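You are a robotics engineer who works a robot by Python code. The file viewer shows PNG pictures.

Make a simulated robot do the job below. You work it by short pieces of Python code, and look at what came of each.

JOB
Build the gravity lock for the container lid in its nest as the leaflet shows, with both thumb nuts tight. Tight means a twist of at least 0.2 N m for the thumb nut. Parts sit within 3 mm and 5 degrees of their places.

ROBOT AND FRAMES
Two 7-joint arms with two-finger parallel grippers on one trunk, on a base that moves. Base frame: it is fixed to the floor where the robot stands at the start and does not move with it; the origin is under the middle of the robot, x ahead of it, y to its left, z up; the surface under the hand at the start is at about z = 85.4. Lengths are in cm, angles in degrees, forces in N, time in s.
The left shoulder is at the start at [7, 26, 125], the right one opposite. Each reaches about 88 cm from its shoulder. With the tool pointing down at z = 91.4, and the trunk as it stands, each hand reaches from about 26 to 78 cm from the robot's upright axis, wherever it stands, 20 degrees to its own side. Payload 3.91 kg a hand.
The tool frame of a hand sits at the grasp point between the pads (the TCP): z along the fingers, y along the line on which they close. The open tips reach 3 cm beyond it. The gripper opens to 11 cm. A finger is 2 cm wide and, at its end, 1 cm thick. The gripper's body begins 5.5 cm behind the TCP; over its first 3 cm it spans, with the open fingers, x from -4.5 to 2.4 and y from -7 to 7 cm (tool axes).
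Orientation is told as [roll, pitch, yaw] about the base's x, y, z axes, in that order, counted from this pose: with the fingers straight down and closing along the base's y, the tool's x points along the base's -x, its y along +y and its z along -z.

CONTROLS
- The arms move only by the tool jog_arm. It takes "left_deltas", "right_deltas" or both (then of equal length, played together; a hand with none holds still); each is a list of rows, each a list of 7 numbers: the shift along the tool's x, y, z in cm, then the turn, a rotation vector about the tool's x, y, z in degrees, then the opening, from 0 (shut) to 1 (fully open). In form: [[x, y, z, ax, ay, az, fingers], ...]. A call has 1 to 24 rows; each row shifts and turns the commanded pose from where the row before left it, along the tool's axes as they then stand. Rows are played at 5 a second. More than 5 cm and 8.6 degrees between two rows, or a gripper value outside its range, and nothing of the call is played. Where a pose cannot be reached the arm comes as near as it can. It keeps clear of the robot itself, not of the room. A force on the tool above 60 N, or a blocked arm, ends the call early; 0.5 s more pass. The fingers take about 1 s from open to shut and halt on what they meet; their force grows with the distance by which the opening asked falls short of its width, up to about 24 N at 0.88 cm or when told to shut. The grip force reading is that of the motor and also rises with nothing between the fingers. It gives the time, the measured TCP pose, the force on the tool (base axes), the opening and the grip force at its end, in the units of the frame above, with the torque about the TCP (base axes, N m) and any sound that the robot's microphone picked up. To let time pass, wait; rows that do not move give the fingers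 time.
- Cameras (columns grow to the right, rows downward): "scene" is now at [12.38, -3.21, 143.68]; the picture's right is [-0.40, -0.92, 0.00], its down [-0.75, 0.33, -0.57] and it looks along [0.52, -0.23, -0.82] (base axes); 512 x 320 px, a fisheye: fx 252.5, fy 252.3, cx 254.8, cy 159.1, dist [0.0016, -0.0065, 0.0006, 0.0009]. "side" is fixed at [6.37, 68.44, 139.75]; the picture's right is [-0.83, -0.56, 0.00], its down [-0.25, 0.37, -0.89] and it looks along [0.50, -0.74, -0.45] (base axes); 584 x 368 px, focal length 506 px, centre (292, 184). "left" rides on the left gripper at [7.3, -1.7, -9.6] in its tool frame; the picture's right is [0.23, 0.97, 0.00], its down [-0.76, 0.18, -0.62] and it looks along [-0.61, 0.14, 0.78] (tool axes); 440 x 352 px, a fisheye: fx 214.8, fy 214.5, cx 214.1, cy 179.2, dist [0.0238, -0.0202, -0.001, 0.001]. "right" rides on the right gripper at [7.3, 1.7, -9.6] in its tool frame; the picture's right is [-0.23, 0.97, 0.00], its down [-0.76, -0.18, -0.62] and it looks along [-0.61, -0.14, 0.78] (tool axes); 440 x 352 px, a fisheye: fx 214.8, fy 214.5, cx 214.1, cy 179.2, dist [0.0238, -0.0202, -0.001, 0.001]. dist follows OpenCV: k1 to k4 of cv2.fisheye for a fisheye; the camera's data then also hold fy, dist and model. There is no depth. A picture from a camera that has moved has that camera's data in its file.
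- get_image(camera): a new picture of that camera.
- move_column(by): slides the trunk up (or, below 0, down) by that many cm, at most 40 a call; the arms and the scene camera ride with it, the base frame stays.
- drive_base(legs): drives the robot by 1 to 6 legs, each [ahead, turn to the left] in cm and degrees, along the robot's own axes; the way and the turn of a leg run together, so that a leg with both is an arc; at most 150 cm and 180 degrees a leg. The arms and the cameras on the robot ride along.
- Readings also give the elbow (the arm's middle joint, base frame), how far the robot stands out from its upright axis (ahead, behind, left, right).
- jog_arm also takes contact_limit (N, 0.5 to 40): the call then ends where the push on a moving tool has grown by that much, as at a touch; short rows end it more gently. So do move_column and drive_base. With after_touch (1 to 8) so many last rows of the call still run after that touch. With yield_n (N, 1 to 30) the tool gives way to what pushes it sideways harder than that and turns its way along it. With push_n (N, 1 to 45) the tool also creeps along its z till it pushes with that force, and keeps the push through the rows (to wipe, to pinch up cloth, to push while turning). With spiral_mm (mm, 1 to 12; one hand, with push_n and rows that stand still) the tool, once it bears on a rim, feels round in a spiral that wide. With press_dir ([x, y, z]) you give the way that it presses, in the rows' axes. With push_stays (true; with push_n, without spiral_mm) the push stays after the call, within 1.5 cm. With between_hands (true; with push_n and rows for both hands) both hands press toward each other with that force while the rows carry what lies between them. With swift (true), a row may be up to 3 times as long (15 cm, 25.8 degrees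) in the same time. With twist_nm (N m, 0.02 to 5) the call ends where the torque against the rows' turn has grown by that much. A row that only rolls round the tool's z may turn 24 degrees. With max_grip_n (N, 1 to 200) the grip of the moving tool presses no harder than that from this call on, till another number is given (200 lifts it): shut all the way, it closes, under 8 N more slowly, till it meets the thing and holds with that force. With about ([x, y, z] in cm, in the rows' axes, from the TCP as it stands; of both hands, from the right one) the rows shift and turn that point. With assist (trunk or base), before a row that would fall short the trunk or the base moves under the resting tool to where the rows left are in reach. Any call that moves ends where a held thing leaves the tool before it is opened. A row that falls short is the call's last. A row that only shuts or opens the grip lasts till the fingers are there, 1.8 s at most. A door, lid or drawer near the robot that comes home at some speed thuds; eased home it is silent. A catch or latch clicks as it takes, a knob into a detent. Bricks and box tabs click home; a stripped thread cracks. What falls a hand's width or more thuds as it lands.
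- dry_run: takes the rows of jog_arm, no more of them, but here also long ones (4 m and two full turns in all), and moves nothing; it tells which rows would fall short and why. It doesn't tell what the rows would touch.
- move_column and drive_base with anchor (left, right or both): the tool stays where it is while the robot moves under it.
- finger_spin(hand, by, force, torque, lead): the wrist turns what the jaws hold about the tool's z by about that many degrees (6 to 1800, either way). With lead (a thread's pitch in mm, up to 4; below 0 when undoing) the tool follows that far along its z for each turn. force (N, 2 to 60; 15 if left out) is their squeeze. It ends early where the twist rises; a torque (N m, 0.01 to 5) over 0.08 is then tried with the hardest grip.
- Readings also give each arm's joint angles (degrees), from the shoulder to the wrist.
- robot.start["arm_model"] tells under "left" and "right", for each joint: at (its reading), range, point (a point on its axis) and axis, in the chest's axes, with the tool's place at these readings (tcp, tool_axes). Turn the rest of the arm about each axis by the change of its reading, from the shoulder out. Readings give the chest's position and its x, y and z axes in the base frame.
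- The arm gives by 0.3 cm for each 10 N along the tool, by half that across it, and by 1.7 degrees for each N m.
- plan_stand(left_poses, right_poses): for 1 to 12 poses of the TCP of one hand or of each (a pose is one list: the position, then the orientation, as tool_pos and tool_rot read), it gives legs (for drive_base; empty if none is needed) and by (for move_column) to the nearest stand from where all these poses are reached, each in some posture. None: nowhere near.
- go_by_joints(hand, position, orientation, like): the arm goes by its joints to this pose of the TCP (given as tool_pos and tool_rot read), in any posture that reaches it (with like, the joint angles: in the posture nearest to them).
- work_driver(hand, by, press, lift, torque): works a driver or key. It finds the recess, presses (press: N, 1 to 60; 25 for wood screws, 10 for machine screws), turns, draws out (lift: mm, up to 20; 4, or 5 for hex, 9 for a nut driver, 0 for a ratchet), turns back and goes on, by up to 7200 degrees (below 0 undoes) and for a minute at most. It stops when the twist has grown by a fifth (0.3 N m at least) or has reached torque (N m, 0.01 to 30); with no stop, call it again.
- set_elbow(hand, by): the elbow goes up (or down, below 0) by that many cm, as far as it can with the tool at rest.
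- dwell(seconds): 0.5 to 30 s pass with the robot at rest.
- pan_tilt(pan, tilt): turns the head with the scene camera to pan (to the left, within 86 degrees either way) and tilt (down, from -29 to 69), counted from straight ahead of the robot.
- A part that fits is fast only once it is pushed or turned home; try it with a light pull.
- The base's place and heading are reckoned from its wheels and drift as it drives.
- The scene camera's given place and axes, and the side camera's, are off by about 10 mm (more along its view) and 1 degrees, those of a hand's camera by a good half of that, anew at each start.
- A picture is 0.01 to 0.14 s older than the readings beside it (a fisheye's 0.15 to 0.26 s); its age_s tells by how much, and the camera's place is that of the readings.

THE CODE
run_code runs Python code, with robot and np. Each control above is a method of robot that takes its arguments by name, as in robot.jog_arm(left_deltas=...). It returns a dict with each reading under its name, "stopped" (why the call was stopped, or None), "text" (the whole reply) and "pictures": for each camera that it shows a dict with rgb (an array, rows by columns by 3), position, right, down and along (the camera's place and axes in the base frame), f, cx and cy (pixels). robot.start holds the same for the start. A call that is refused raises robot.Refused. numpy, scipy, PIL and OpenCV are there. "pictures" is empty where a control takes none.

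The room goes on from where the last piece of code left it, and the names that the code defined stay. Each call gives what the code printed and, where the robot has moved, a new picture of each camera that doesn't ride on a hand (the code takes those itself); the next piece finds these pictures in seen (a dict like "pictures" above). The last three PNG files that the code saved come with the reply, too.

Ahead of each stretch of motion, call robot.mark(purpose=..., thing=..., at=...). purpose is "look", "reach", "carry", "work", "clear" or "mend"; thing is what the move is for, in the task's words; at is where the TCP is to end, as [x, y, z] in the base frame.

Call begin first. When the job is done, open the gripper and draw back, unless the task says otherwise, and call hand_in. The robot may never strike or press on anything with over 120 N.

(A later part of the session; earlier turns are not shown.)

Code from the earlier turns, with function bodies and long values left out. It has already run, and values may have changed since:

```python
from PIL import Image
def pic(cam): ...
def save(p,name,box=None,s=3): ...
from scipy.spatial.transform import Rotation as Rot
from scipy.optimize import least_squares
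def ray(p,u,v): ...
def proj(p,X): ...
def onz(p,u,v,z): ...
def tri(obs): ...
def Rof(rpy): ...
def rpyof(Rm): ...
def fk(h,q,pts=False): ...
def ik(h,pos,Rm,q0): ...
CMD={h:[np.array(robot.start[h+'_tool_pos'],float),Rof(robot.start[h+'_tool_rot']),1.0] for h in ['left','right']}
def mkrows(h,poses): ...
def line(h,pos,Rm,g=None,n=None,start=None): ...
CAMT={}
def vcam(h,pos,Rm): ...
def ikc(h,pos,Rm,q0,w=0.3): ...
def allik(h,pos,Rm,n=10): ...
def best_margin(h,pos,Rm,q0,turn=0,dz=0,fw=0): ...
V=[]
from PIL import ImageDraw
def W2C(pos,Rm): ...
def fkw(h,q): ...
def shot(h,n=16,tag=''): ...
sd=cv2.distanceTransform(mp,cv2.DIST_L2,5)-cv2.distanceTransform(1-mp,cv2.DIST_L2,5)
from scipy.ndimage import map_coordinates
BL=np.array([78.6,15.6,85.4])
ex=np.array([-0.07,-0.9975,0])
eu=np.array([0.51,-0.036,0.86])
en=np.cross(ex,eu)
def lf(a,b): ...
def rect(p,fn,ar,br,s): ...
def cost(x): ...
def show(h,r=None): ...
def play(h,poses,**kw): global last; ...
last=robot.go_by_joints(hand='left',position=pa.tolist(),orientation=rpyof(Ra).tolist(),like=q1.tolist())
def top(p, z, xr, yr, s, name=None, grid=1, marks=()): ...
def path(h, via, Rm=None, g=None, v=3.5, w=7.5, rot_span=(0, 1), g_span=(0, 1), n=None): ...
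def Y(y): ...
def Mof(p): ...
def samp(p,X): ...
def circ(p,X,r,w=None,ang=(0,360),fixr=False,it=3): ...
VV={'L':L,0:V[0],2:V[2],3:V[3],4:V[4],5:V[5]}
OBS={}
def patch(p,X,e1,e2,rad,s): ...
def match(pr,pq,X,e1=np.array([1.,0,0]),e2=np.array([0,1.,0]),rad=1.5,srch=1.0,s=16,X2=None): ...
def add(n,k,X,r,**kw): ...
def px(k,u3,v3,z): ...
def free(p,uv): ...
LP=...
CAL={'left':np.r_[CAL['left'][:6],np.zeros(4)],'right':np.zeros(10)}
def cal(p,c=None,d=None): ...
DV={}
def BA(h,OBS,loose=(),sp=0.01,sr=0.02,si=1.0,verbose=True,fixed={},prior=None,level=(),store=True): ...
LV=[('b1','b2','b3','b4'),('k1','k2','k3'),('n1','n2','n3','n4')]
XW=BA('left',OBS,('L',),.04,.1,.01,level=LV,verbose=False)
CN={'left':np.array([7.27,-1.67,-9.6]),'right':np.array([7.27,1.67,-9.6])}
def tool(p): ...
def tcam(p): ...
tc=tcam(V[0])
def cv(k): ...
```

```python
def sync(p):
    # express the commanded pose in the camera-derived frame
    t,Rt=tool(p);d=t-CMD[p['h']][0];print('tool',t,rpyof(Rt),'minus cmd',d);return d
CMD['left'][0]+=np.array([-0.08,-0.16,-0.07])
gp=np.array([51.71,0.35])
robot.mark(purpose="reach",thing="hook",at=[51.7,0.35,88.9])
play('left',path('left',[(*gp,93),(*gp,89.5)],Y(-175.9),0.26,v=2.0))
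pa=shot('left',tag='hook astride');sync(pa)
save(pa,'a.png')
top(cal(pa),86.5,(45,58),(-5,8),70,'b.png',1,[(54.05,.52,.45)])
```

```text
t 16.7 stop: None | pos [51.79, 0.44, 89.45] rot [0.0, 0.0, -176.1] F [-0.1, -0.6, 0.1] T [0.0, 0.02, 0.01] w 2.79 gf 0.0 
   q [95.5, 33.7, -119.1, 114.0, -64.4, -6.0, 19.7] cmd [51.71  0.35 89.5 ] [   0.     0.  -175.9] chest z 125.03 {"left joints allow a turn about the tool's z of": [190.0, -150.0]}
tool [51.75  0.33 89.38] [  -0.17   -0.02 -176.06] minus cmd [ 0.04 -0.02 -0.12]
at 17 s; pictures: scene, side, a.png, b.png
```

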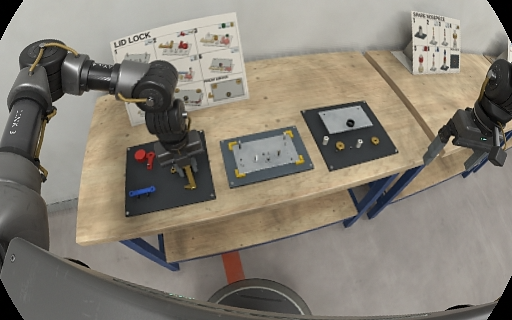

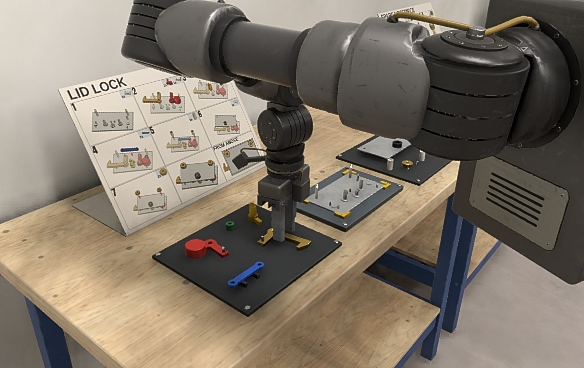

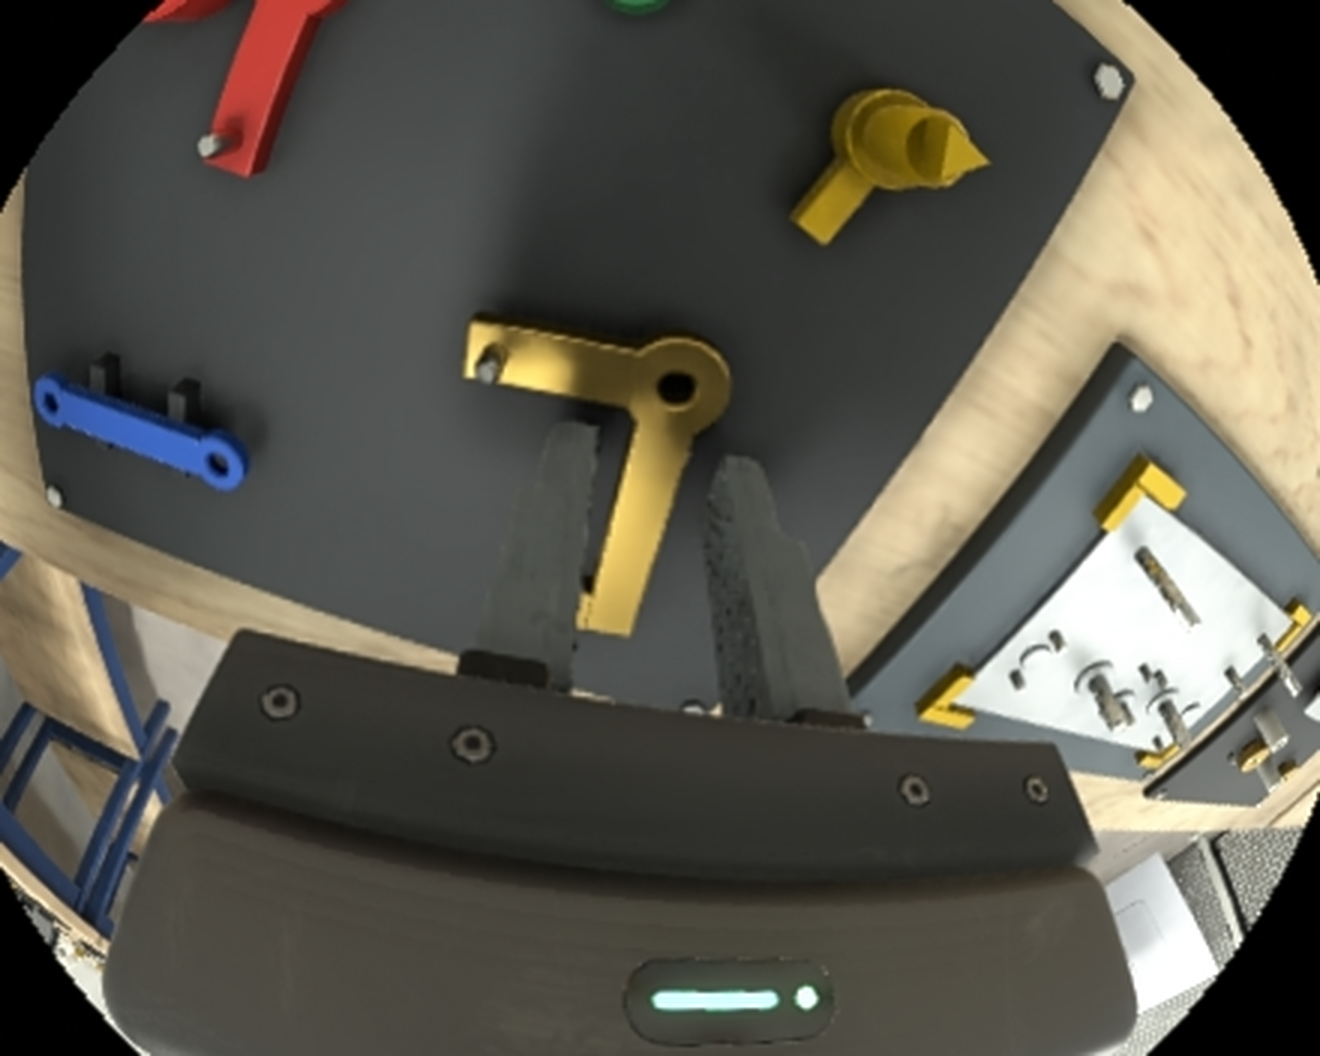

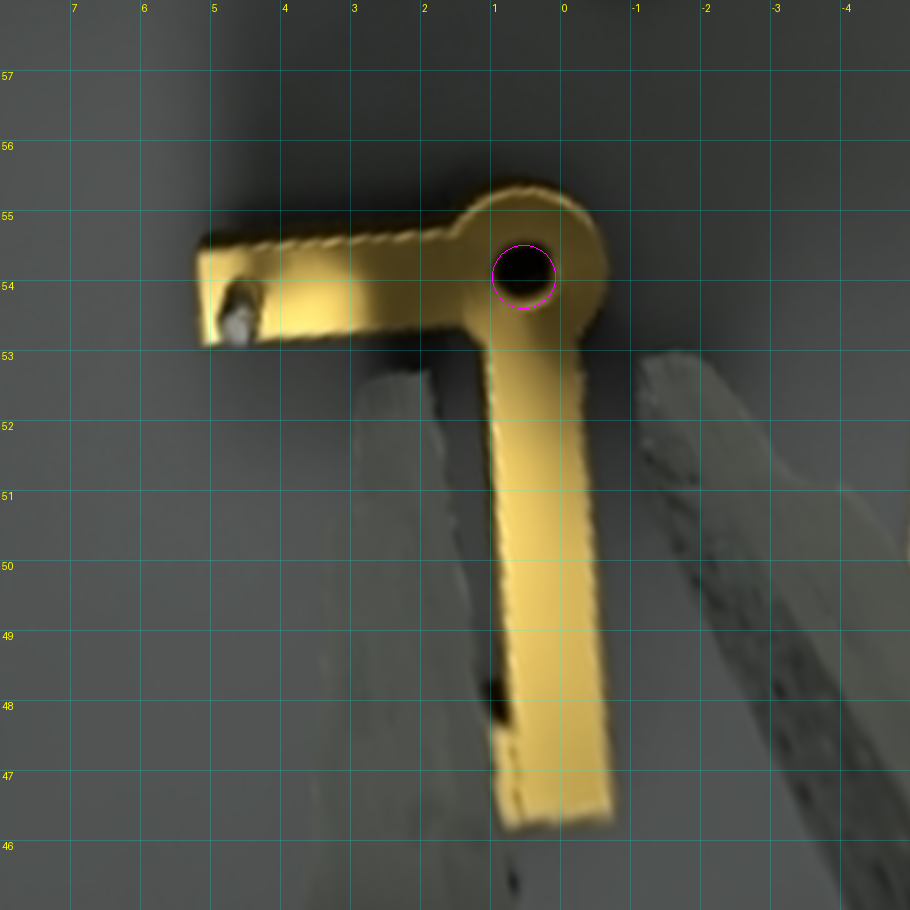

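```python
BIAS={'left':np.array([0.04,0.13,0.08]),'right':np.zeros(3)}
def play(h,poses,**kw):
    global last
    for i in range(0,len(poses),24):
        ch=poses[i:i+24]
        last=robot.jog_arm(**{h+'_deltas':mkrows(h,ch)},**kw)
        CMD[h]=[np.array(ch[-1][0],float),ch[-1][1],ch[-1][2]]
        if last['stopped'] or 'push_n' in kw or 'yield_n' in kw:
            Rm=Rof(last[h+'_tool_rot'])
            if np.degrees(Rot.from_matrix(Rm.T@ch[-1][1]).magnitude())<0.7: Rm=ch[-1][1]
            CMD[h]=[np.array(last[h+'_tool_pos'])-BIAS[h],Rm,ch[-1][2]]
            if last['stopped']: break
    show(h);return last
def steps(h,*ds):
    p,Rm,g=CMD[h];out=[]
    for d in ds:
        p=p+np.array(d[:3],float);g=d[3] if len(d)>3 else g;out.append((p,Rm,g))
    return out
play('left',steps('left',*[(0,0,-0.1)]*9,(0,0,0.1)),contact_limit=3,after_touch=1)
pa=shot('left',tag='hook down');sync(pa)
```

```text
t 19.2 stop: stopped in row 10 (left hand): the force on the tool changed by as much as was asked; the commanded pose now lies on the row's line, as far along as the tool got | pos [51.68, 0.51, 88.85] rot [0.0, 0.0, -176.1] F [0.0, -0.3, -0.3] T [-0.01, 0.0, 0.01] w 2.79 gf 0.1 
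   q [94.5, 33.7, -119.2, 113.5, -63.9, -6.8, 19.2] cmd [51.64  0.38 88.77] [   0.     0.  -175.9] chest z 125.03 {"left joints allow a turn about the tool's z of": [190.0, -150.0], 'stopped in row 10 (left hand)': "the force on the tool changed by as much as was asked; the commanded pose now lies on the row's line, as far along as the tool got"}
tool [51.73  0.45 88.6 ] [  -0.15    0.06 -175.99] minus cmd [ 0.09  0.07 -0.17]
at 19 s; pictures: scene, side
```

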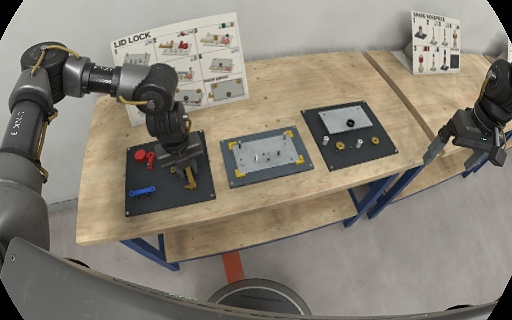

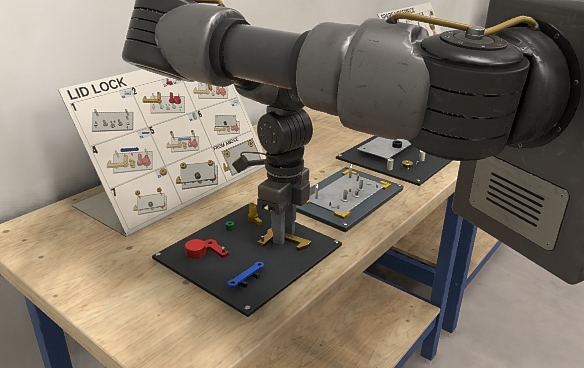

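```python
play('left',steps('left',(0,0,0,0.0)))
pa=shot('left',tag='hook gripped');sync(pa)
RAD={'b1':.4,'b2':.4,'b3':.4,'b4':.4,'n1':.37,'n2':.37,'n3':.37,'n4':.37,'hook':.45,'red':.45,'green':.34,'l1':.34,'l2':.34,'k1':.57,'k2':.64,'k3':.45}
def obs(k,names):
    VV[k]=V[k]
    for n in names: add(n,k,XW[n],RAD[n],w=0.25)
obs(6,['b2','n1','b4','l1','l2']);obs(7,['b2','n1','b4','l1','l2']);obs(8,['b2','n1','b4','l1','l2'])
XW=BA('left',OBS,('L',),.06,.1,.01,level=LV)
for k in (5,6,7,8):
    print(k,tool(V[k])[0]+DV[k][:3],circ(cv(k),XW['hook'],.45),circ(cv(k),XW['hook'],1.2,w=.2,ang=(-130,50)))
tc=tcam(pa);print(circ(tc,[2.35,0,2.25],.45),circ(tc,[2.35,0,2.25],1.2,w=.25,ang=(-50,130)))
save(pa,'a.png')
top(tc,2.25,(-6,5),(-6,4),80,'b.png',1)
```

```text
t 20.1 stop: None | pos [51.69, 0.47, 88.85] rot [0.0, 0.0, -176.1] F [-0.5, -1.3, -0.4] T [-0.04, 0.01, 0.0] w 1.36 gf 23.6 
   q [94.5, 33.7, -119.2, 113.4, -63.9, -6.8, 19.2] cmd [51.64  0.38 88.77] [   0.     0.  -175.9] chest z 125.03 {'left_mean force': [0.1, -0.16, 0.72], 'right_mean force': [0.1, -0.05, -0.07], "left joints allow a turn about the tool's z of": [190.0, -150.0]}
tool [51.74  0.42 88.6 ] [  -0.12    0.06 -176.  ] minus cmd [ 0.1   0.04 -0.17]
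b2 6 [64.97 -6.15 85.97] 0.42 0.009
n1 6 [ 58.45 -11.53  86.33] 0.37 0.008
b4 6 [45.18 19.93 86.02] 0.39 0.03
l1 6 [50.05 17.56 87.14] 0.3 0.014
l2 6 [49.49 11.22 87.17] 0.32 0.014
b2 7 [64.96 -6.02 85.97] 0.41 0.013
n1 7 [ 58.49 -11.34  86.33] 0.37 0.013
b4 7 [45.26 19.89 86.02] 0.38 0.015
l1 7 [50.12 17.5  87.14] 0.31 0.016
l2 7 [49.57 11.2  87.17] 0.32 0.007
b2 8 [64.94 -5.99 85.97] 0.41 0.013
n1 8 [ 58.46 -11.29  86.33] 0.37 0.016
b4 8 [45.23 19.93 86.02] 0.39 0.027
l1 8 [50.11 17.53 87.14] 0.29 0.014
l2 8 [49.55 11.23 87.17] 0.33 0.007
cost 53.3 cal [0.71, -0.425, -0.419, 0.066, 0.464, -0.374, -0.0, 0.0, 0.0, -0.001] sd [0.06, 0.05, 0.08, 0.07, 0.09, 0.13, 0.01, 0.01, 0.01, 0.01]
0 20 med px 0.04 max 0.39 n4 [ 0.01 -0.01 -0.01  0.03 -0.13 -0.07]
2 29 med px 0.02 max 0.24 l2 [-0.06  0.19 -0.02 -0.53  0.03  0.04]
3 23 med px 0.01 max 0.08 lf11 [ 0.03 -0.04  0.01  0.07 -0.06 -0.01]
4 13 med px 0.07 max 0.33 b4 [ 0.02 -0.03  0.05 -0.14 -0.03  0.01]
5 11 med px 0.04 max 0.24 hook [ 0.06  0.04 -0.05  0.05 -0.06  0.  ]
6 5 med px 0.02 max 0.1 n1 [-0.02  0.01 -0.05  0.12 -0.01  0.03]
7 5 med px 0.03 max 0.07 l1 [-0.03 -0.02  0.04  0.03  0.02 -0.02]
8 5 med px 0.04 max 0.09 b4 [-0.01 -0.03  0.04 -0.01  0.02 -0.  ]
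L 22 med px 0.05 max 0.53 n1 [-0.02  0.3  -0.03 -0.19  0.02  0.15]
5 [52.46  0.33 94.91] (array([54.07,  0.51, 86.43]), np.float64(0.4553331682559881), np.float64(0.012565202222248162)) (array([54.08,  0.5 , 86.43]), np.float64(1.1732349080624902), np.float64(0.0070079979057398045))
6 [51.73  0.35 89.33] (array([54.09,  0.53, 86.43]), np.float64(0.41425985906135804), np.float64(0.012495922035620999)) (array([54.12,  0.51, 86.43]), np.float64(1.1757896311318594), np.float64(0.006173251580799732))
7 [51.71  0.43 88.64] (array([54.08,  0.54, 86.43]), np.float64(0.4072058229716188), np.float64(0.011977903023503766)) (array([54.08,  0.53, 86.43]), np.float64(1.2030097019316277), np.float64(0.006565521986062972))
8 [51.73  0.38 88.64] (array([54.09,  0.54, 86.43]), np.float64(0.41421165838932805), np.float64(0.012070151806327256)) (array([54.07,  0.56, 86.43]), np.float64(1.214584135576398), np.float64(0.012463038532840365))
(array([2.35, 0.02, 2.25]), np.float64(0.414655077461321), np.float64(0.012701646879603623)) (array([2.34, 0.  , 2.25]), np.float64(1.2131321226568412), np.float64(0.013896051329862491))
at 20 s; pictures: scene, side, a.png, b.png
```

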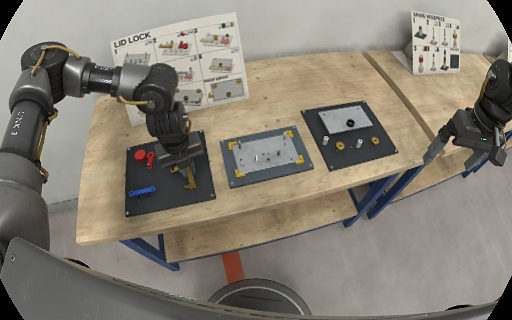

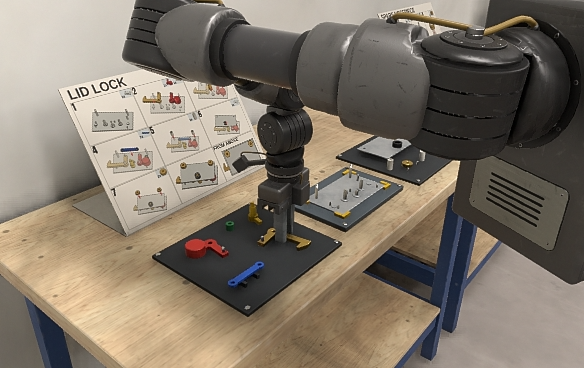

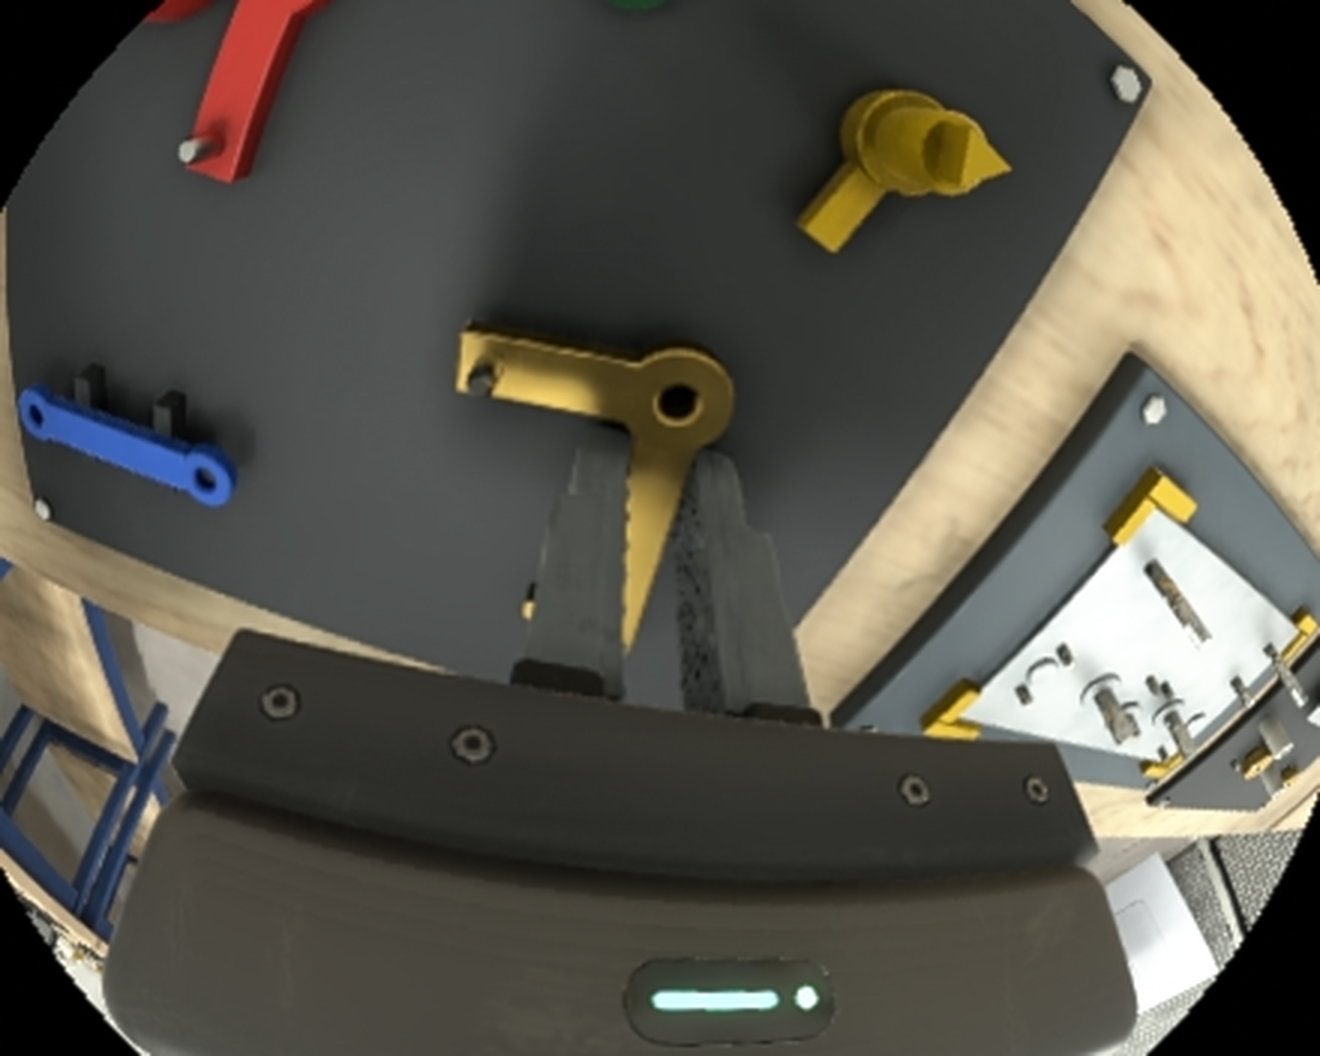

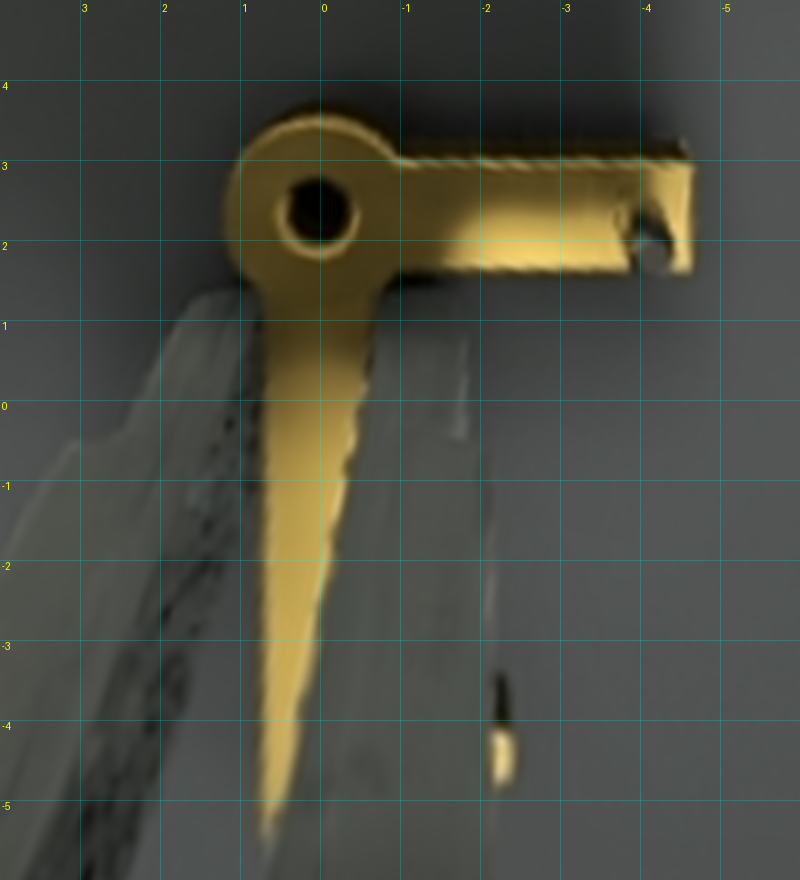

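```python
robot.mark(purpose="carry",thing="hook",at=[48.8,-16.6,89.8])
play('left',path('left',[(51.7,0.4,95),(50,-8,97),(48.8,-16.6,96.5)],Y(-275.5),rot_span=(0.08,1),w=8))
pa=shot('left',tag='hook hover');sync(pa)
tc=tcam(pa);print(circ(tc,[2.35,0,2.25],.45),circ(tc,[2.35,0,2.25],1.2,w=.25,ang=(-50,130)))
save(pa,'a.png')
top(cal(pa),86.5,(41,60),(-35,-9),50,'b.png',1)
```

```text
t 23.4 stop: None | pos [48.83, -16.58, 96.51] rot [0.1, -0.2, 84.7] F [0.3, 0.1, -1.0] T [0.01, 0.01, -0.01] w 1.36 gf 24.2 
   q [105.2, 8.0, -118.8, 98.3, -61.8, 11.2, -68.1] cmd [ 48.8 -16.6  96.5] [ 0.   0.  84.5] chest z 124.88 {"left joints allow a turn about the tool's z of": [110.0, -240.0]}
tool [ 48.78 -16.51  96.31] [ 0.01 -0.15 84.75] minus cmd [-0.02  0.09 -0.19]
(array([ 2.34, -0.03,  2.25]), np.float64(0.4480225146856135), np.float64(0.01883559055955686)) (array([2.26, 0.05, 2.25]), np.float64(1.162220238089257), np.float64(0.009741747409756418))
at 23 s; pictures: scene, side, a.png, b.png
```

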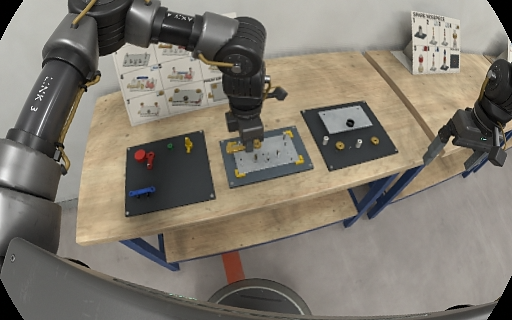

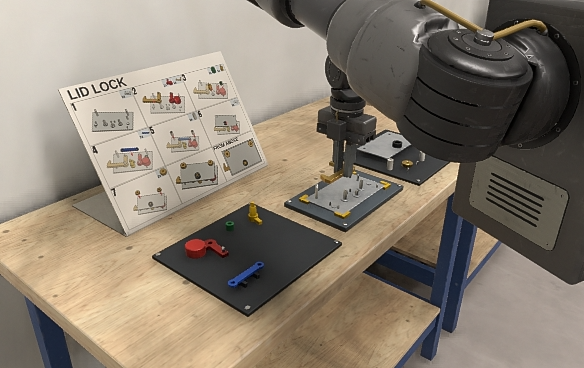

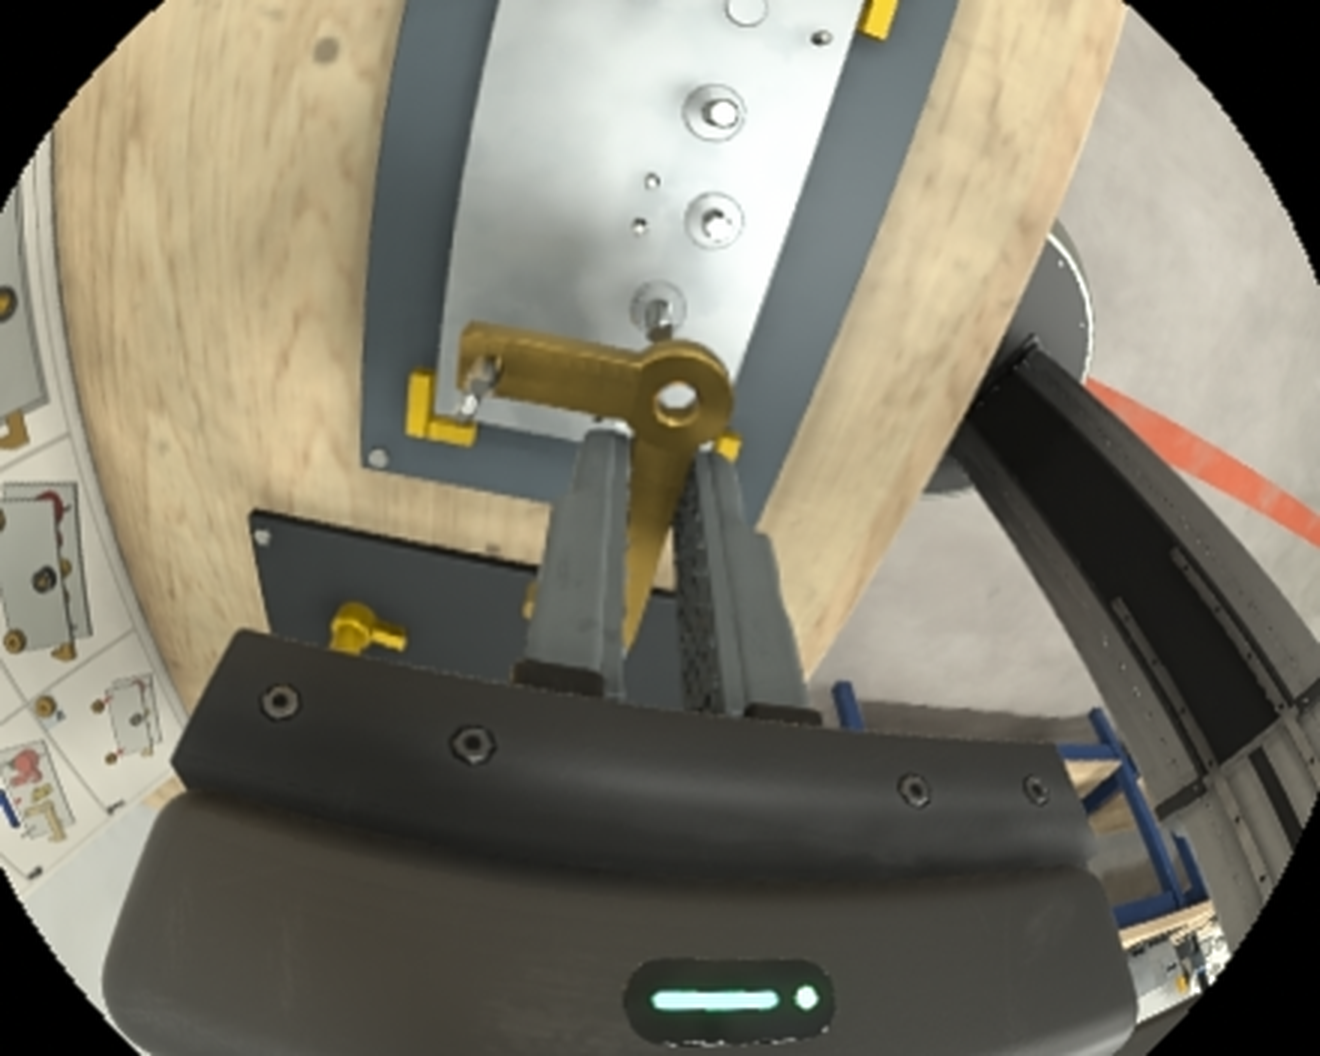

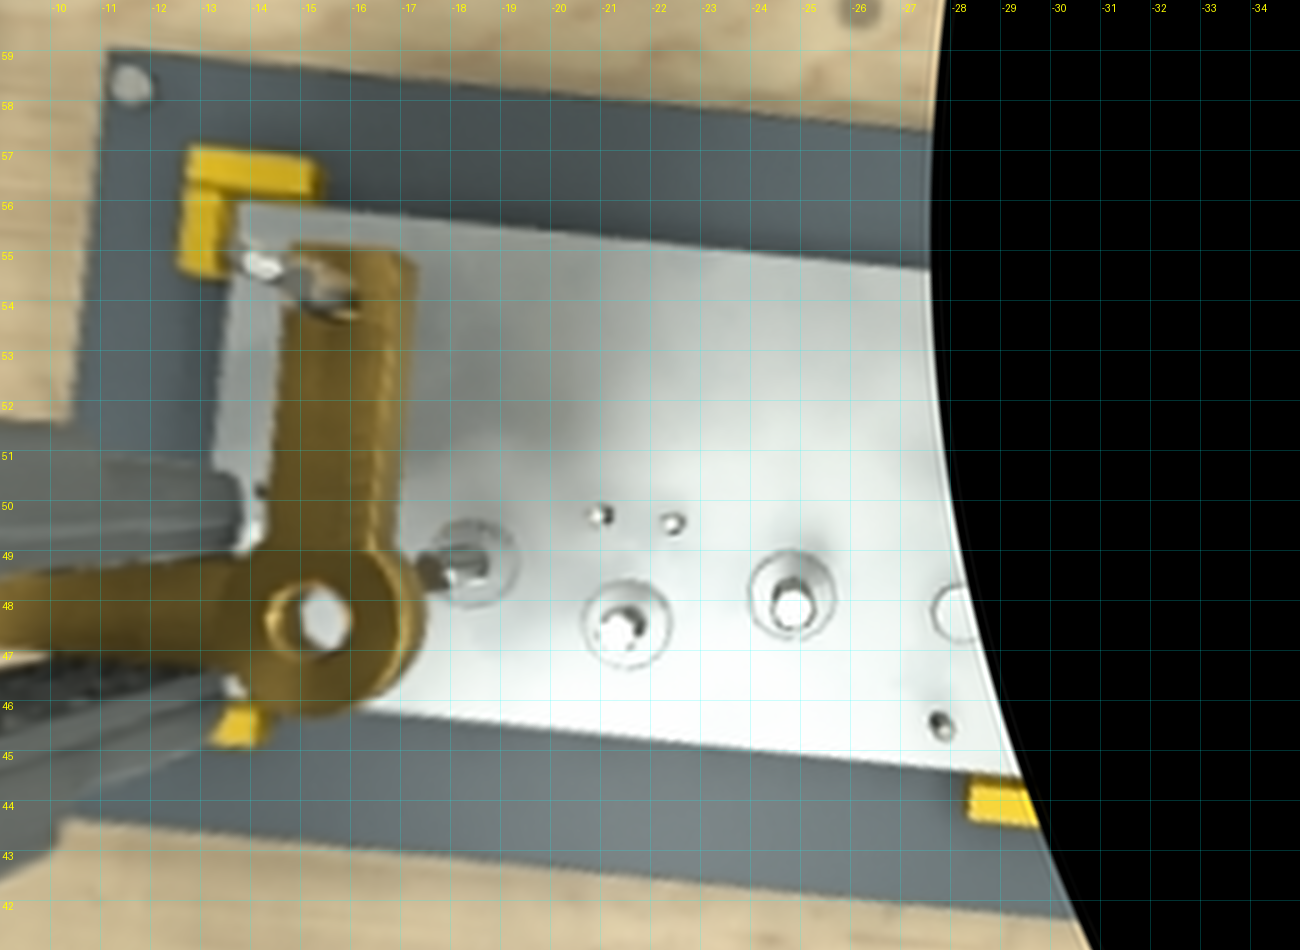

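```python
obs(9,['n1','b2','k3'])
add('cH',9,[48.75,-18.45,86.8],.88,w=.15,ang=(130,410));add('cC',9,[47.52,-21.55,86.8],.88,w=.15);add('cR',9,[48.12,-24.83,86.8],.88,w=.15)
def crop(p,X,half,s,name=None,curves=(),col=(255,0,255)):
    c=np.round(proj(p,X)).astype(int);hx,hy=(half,half) if np.isscalar(half) else half;x0,y0=c[0]-hx,c[1]-hy
    im=Image.fromarray(p['rgb']).crop((x0,y0,x0+2*hx,y0+2*hy)).resize((2*hx*s,2*hy*s),Image.BICUBIC);d=ImageDraw.Draw(im)
    for C in curves:
        uv=(proj(p,np.array(C))-[x0,y0]+.5)*s-.5;d.line([tuple(a) for a in uv],fill=col)
    if name: im.save(name)
    print('crop origin',x0,y0,'scale',s);return im
def ring(X,r,n=40):
    a=np.linspace(0,2*np.pi,n+1);return np.array(X,float)+r*np.stack([np.cos(a),np.sin(a),0*a],-1)
NY=-5.5;NC0=np.array([50.0,-22.35])
def nw(u,v,z):
    c,s=np.cos(np.radians(NY)),np.sin(np.radians(NY));return np.array([NC0[0]+c*u-s*v,NC0[1]+s*u+c*v,z])
def wn(X):
    c,s=np.cos(np.radians(NY)),np.sin(np.radians(NY));d=np.array(X[:2])-NC0;return np.array([c*d[0]+s*d[1],-s*d[0]+c*d[1]])
ZP=86.5
def model():
    C=[[nw(u,v,ZP) for u,v in zip(np.r_[np.linspace(-5,5,9),[5]*9,np.linspace(5,-5,9),[-5]*9],np.r_[[8.5]*9,np.linspace(8.5,-8.5,9),[-8.5]*9,np.linspace(-8.5,8.5,9)])]]
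    for n,(u,v,r,hh) in PINS.items():
        C+=[ring(nw(u,v,ZP+hh),r)]
        C+=[ring(nw(u,v,ZP+.2),.9)] if n in 'HCR' else [ring(nw(u,v,ZP),r)]
    return C
PINS={'H':(-1.6,3.8,.4,2.2),'C':(-2.5,.6,.4,1.4),'R':(-1.6,-2.6,.4,2.2),'S1':(3.6,7,.3,3.4),'S2':(3.6,-7,.3,3.4),'G':(1.2,-6.3,.3,1.4)}
for n in ['cH','cC','cR']: print(wn(onz(cal(V[9]),*OBS[n][9],86.7)))
crop(cv(8),nw(0,2,87),70,9,'a.png',model())
crop(cv(5),nw(0,1,87),70,9,'b.png',model())
crop(cv(4),nw(0,1,87),60,10,'c.png',model())
```

```text
n1 9 [ 58.39 -11.49  86.32] 0.38 0.015
b2 9 [64.96 -6.38 85.88] 0.38 0.022
k3 9 [ 60.65 -26.31  84.88] 0.47 0.019
cH 9 [ 48.76 -18.56  86.8 ] 0.91 0.017
cC 9 [ 47.6  -21.64  86.8 ] 0.85 0.018
cR 9 [ 48.13 -24.9   86.8 ] 0.84 0.013
[-1.61  3.68]
[-2.47  0.49]
[-1.63 -2.72]
crop origin 314 156 scale 9
crop origin 292 127 scale 9
crop origin 252 128 scale 10
at 23 s; pictures: a.png, b.png, c.png
```

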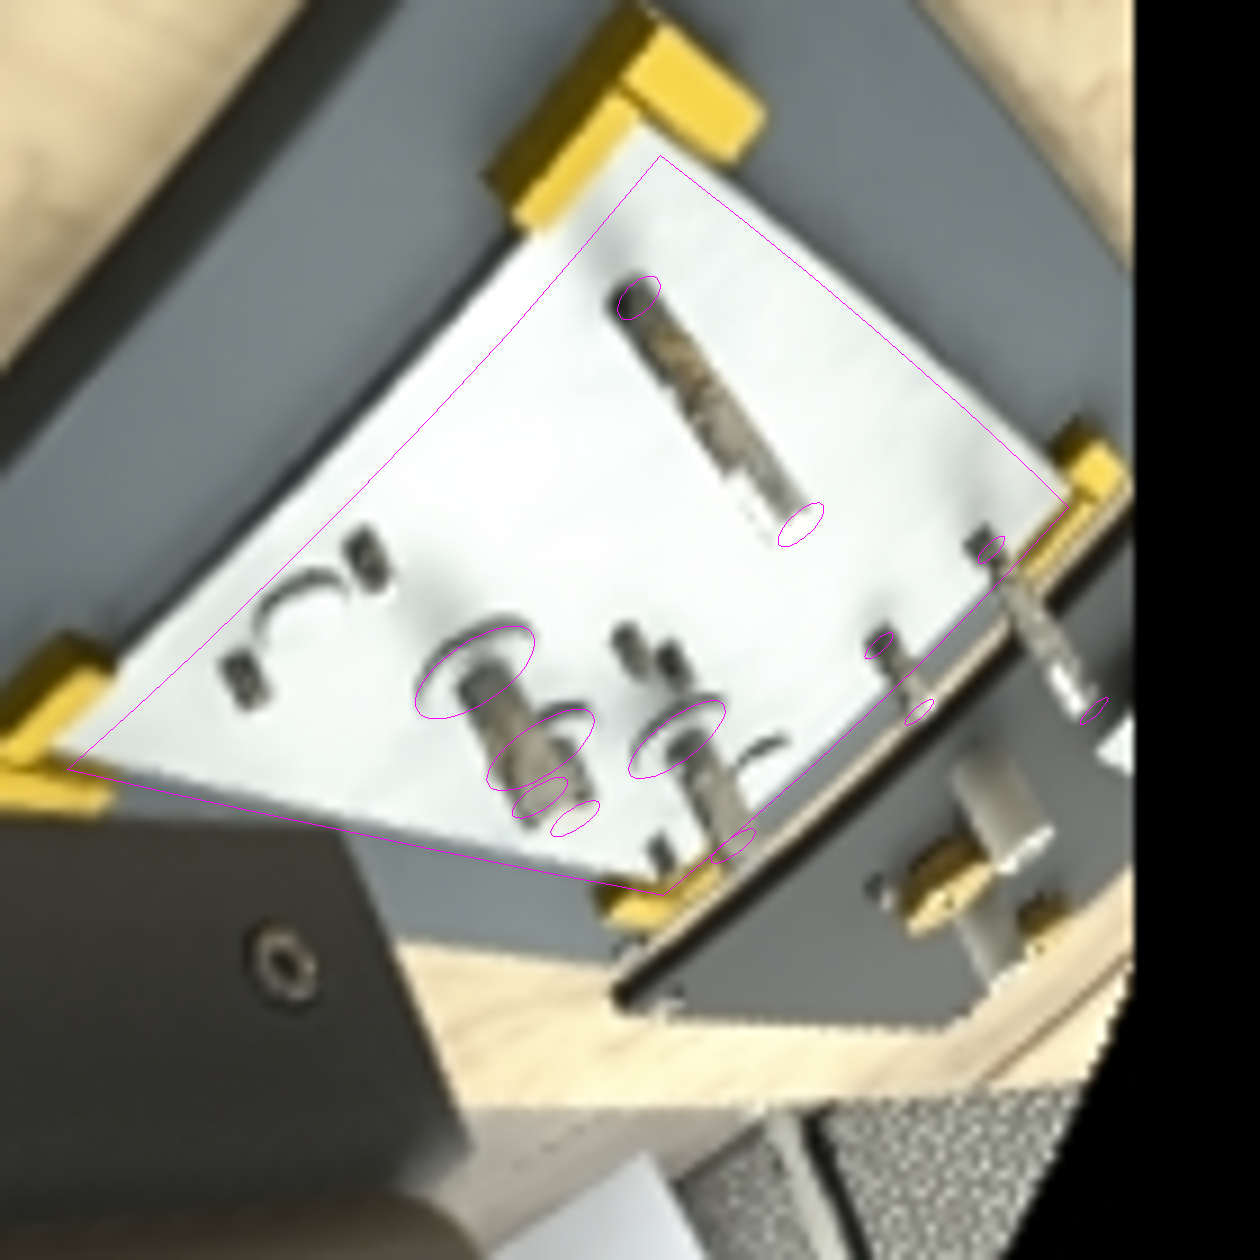

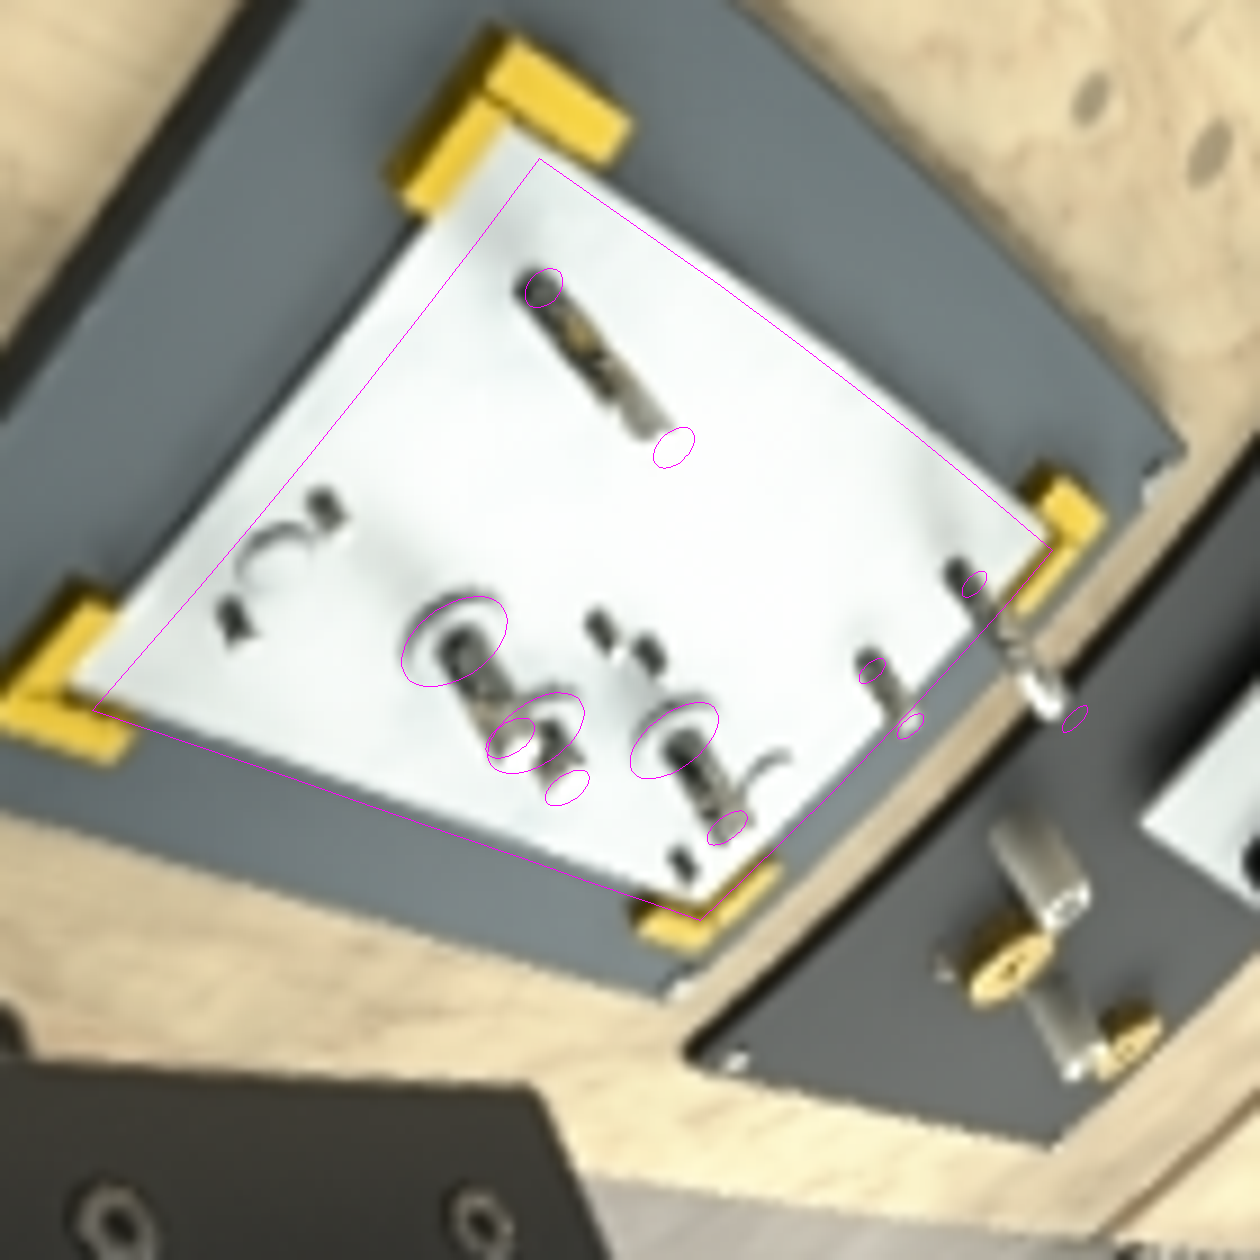

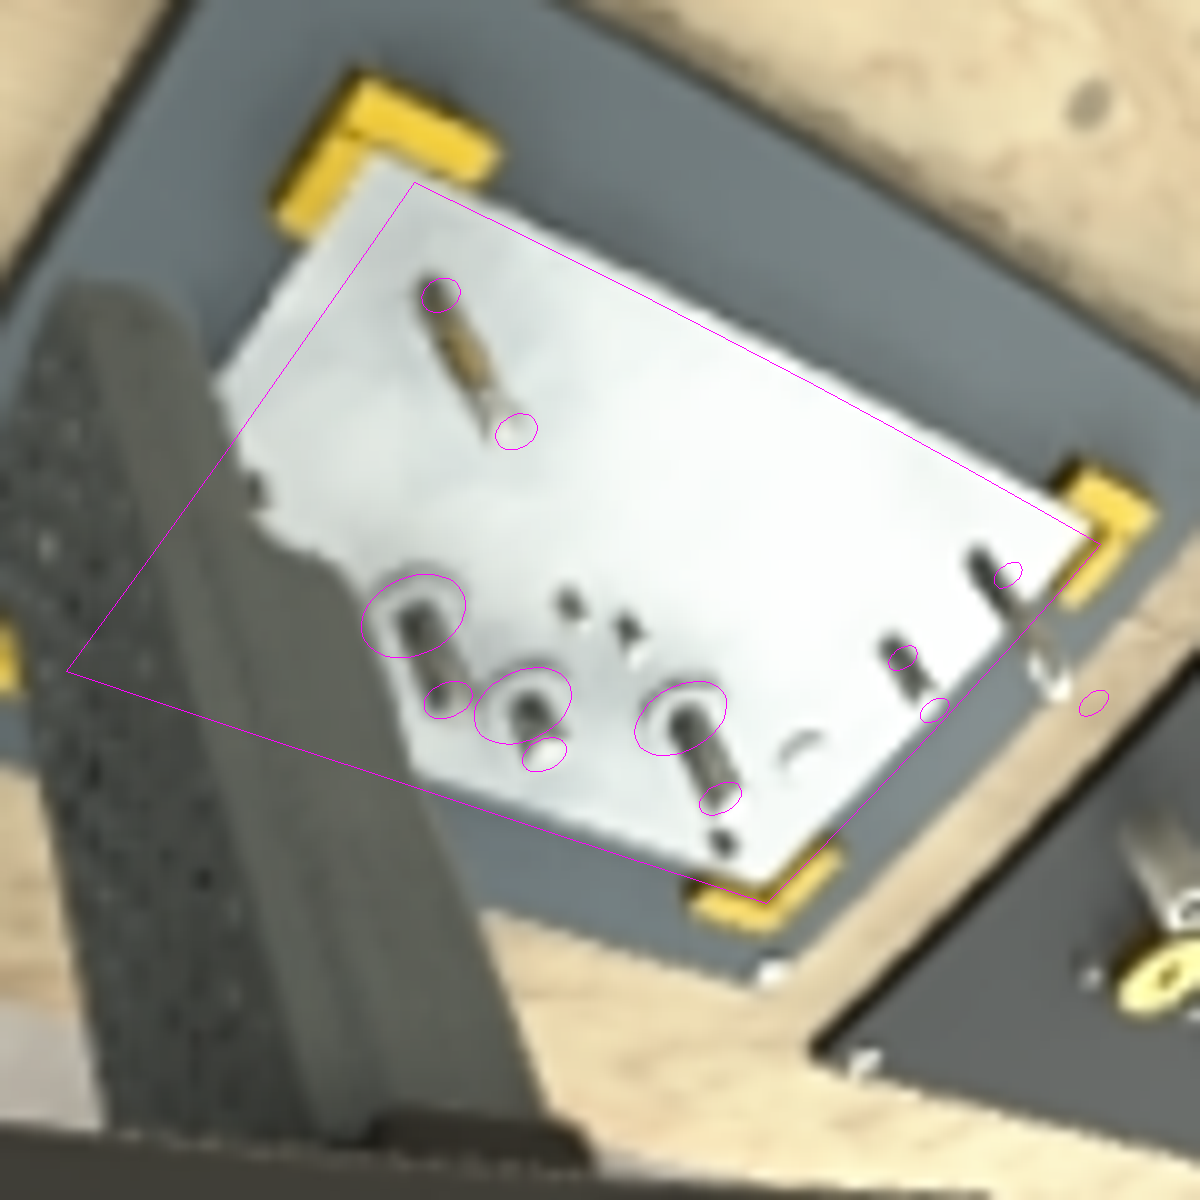

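```python
play('left',path('left',[(48.98,-16.2,94.5),(48.98,-16.2,92.6)],Y(-275.5),v=1.5))
pa=shot('left',tag='hook low');sync(pa);k=pa['i']
obs(k,['n1','b2','k3'])
add('cC',k,[47.58,-21.6,86.7],.86,w=.15);add('cR',k,[48.12,-24.88,86.7],.86,w=.15)
save(pa,'a.png')
top(cal(pa),86.7,(43,54),(-28,-14),90,'b.png',1)
```

```text
t 24.6 stop: None | pos [49.14, -16.2, 92.55] rot [0.1, -0.1, 84.8] F [0.4, -0.5, -1.6] T [0.0, 0.01, 0.0] w 1.36 gf 23.6 
   q [100.9, 7.7, -120.8, 96.2, -60.0, 7.7, -69.6] cmd [ 48.98 -16.2   92.6 ] [ 0.   0.  84.5] chest z 124.89 {"left joints allow a turn about the tool's z of": [110.0, -250.0]}
tool [ 49.08 -16.37  92.58] [-0.07 -0.22 84.86] minus cmd [ 0.1  -0.17 -0.02]
n1 10 [ 58.32 -11.53  86.32] 0.39 0.014
b2 10 [64.78 -6.3  85.88] 0.4 0.016
k3 10 [ 60.7  -26.17  84.88] 0.45 0.019
cC 10 [ 47.67 -21.65  86.7 ] 0.85 0.029
cR 10 [ 48.23 -24.87  86.7 ] 0.85 0.013
at 25 s; pictures: scene, side, a.png, b.png
```

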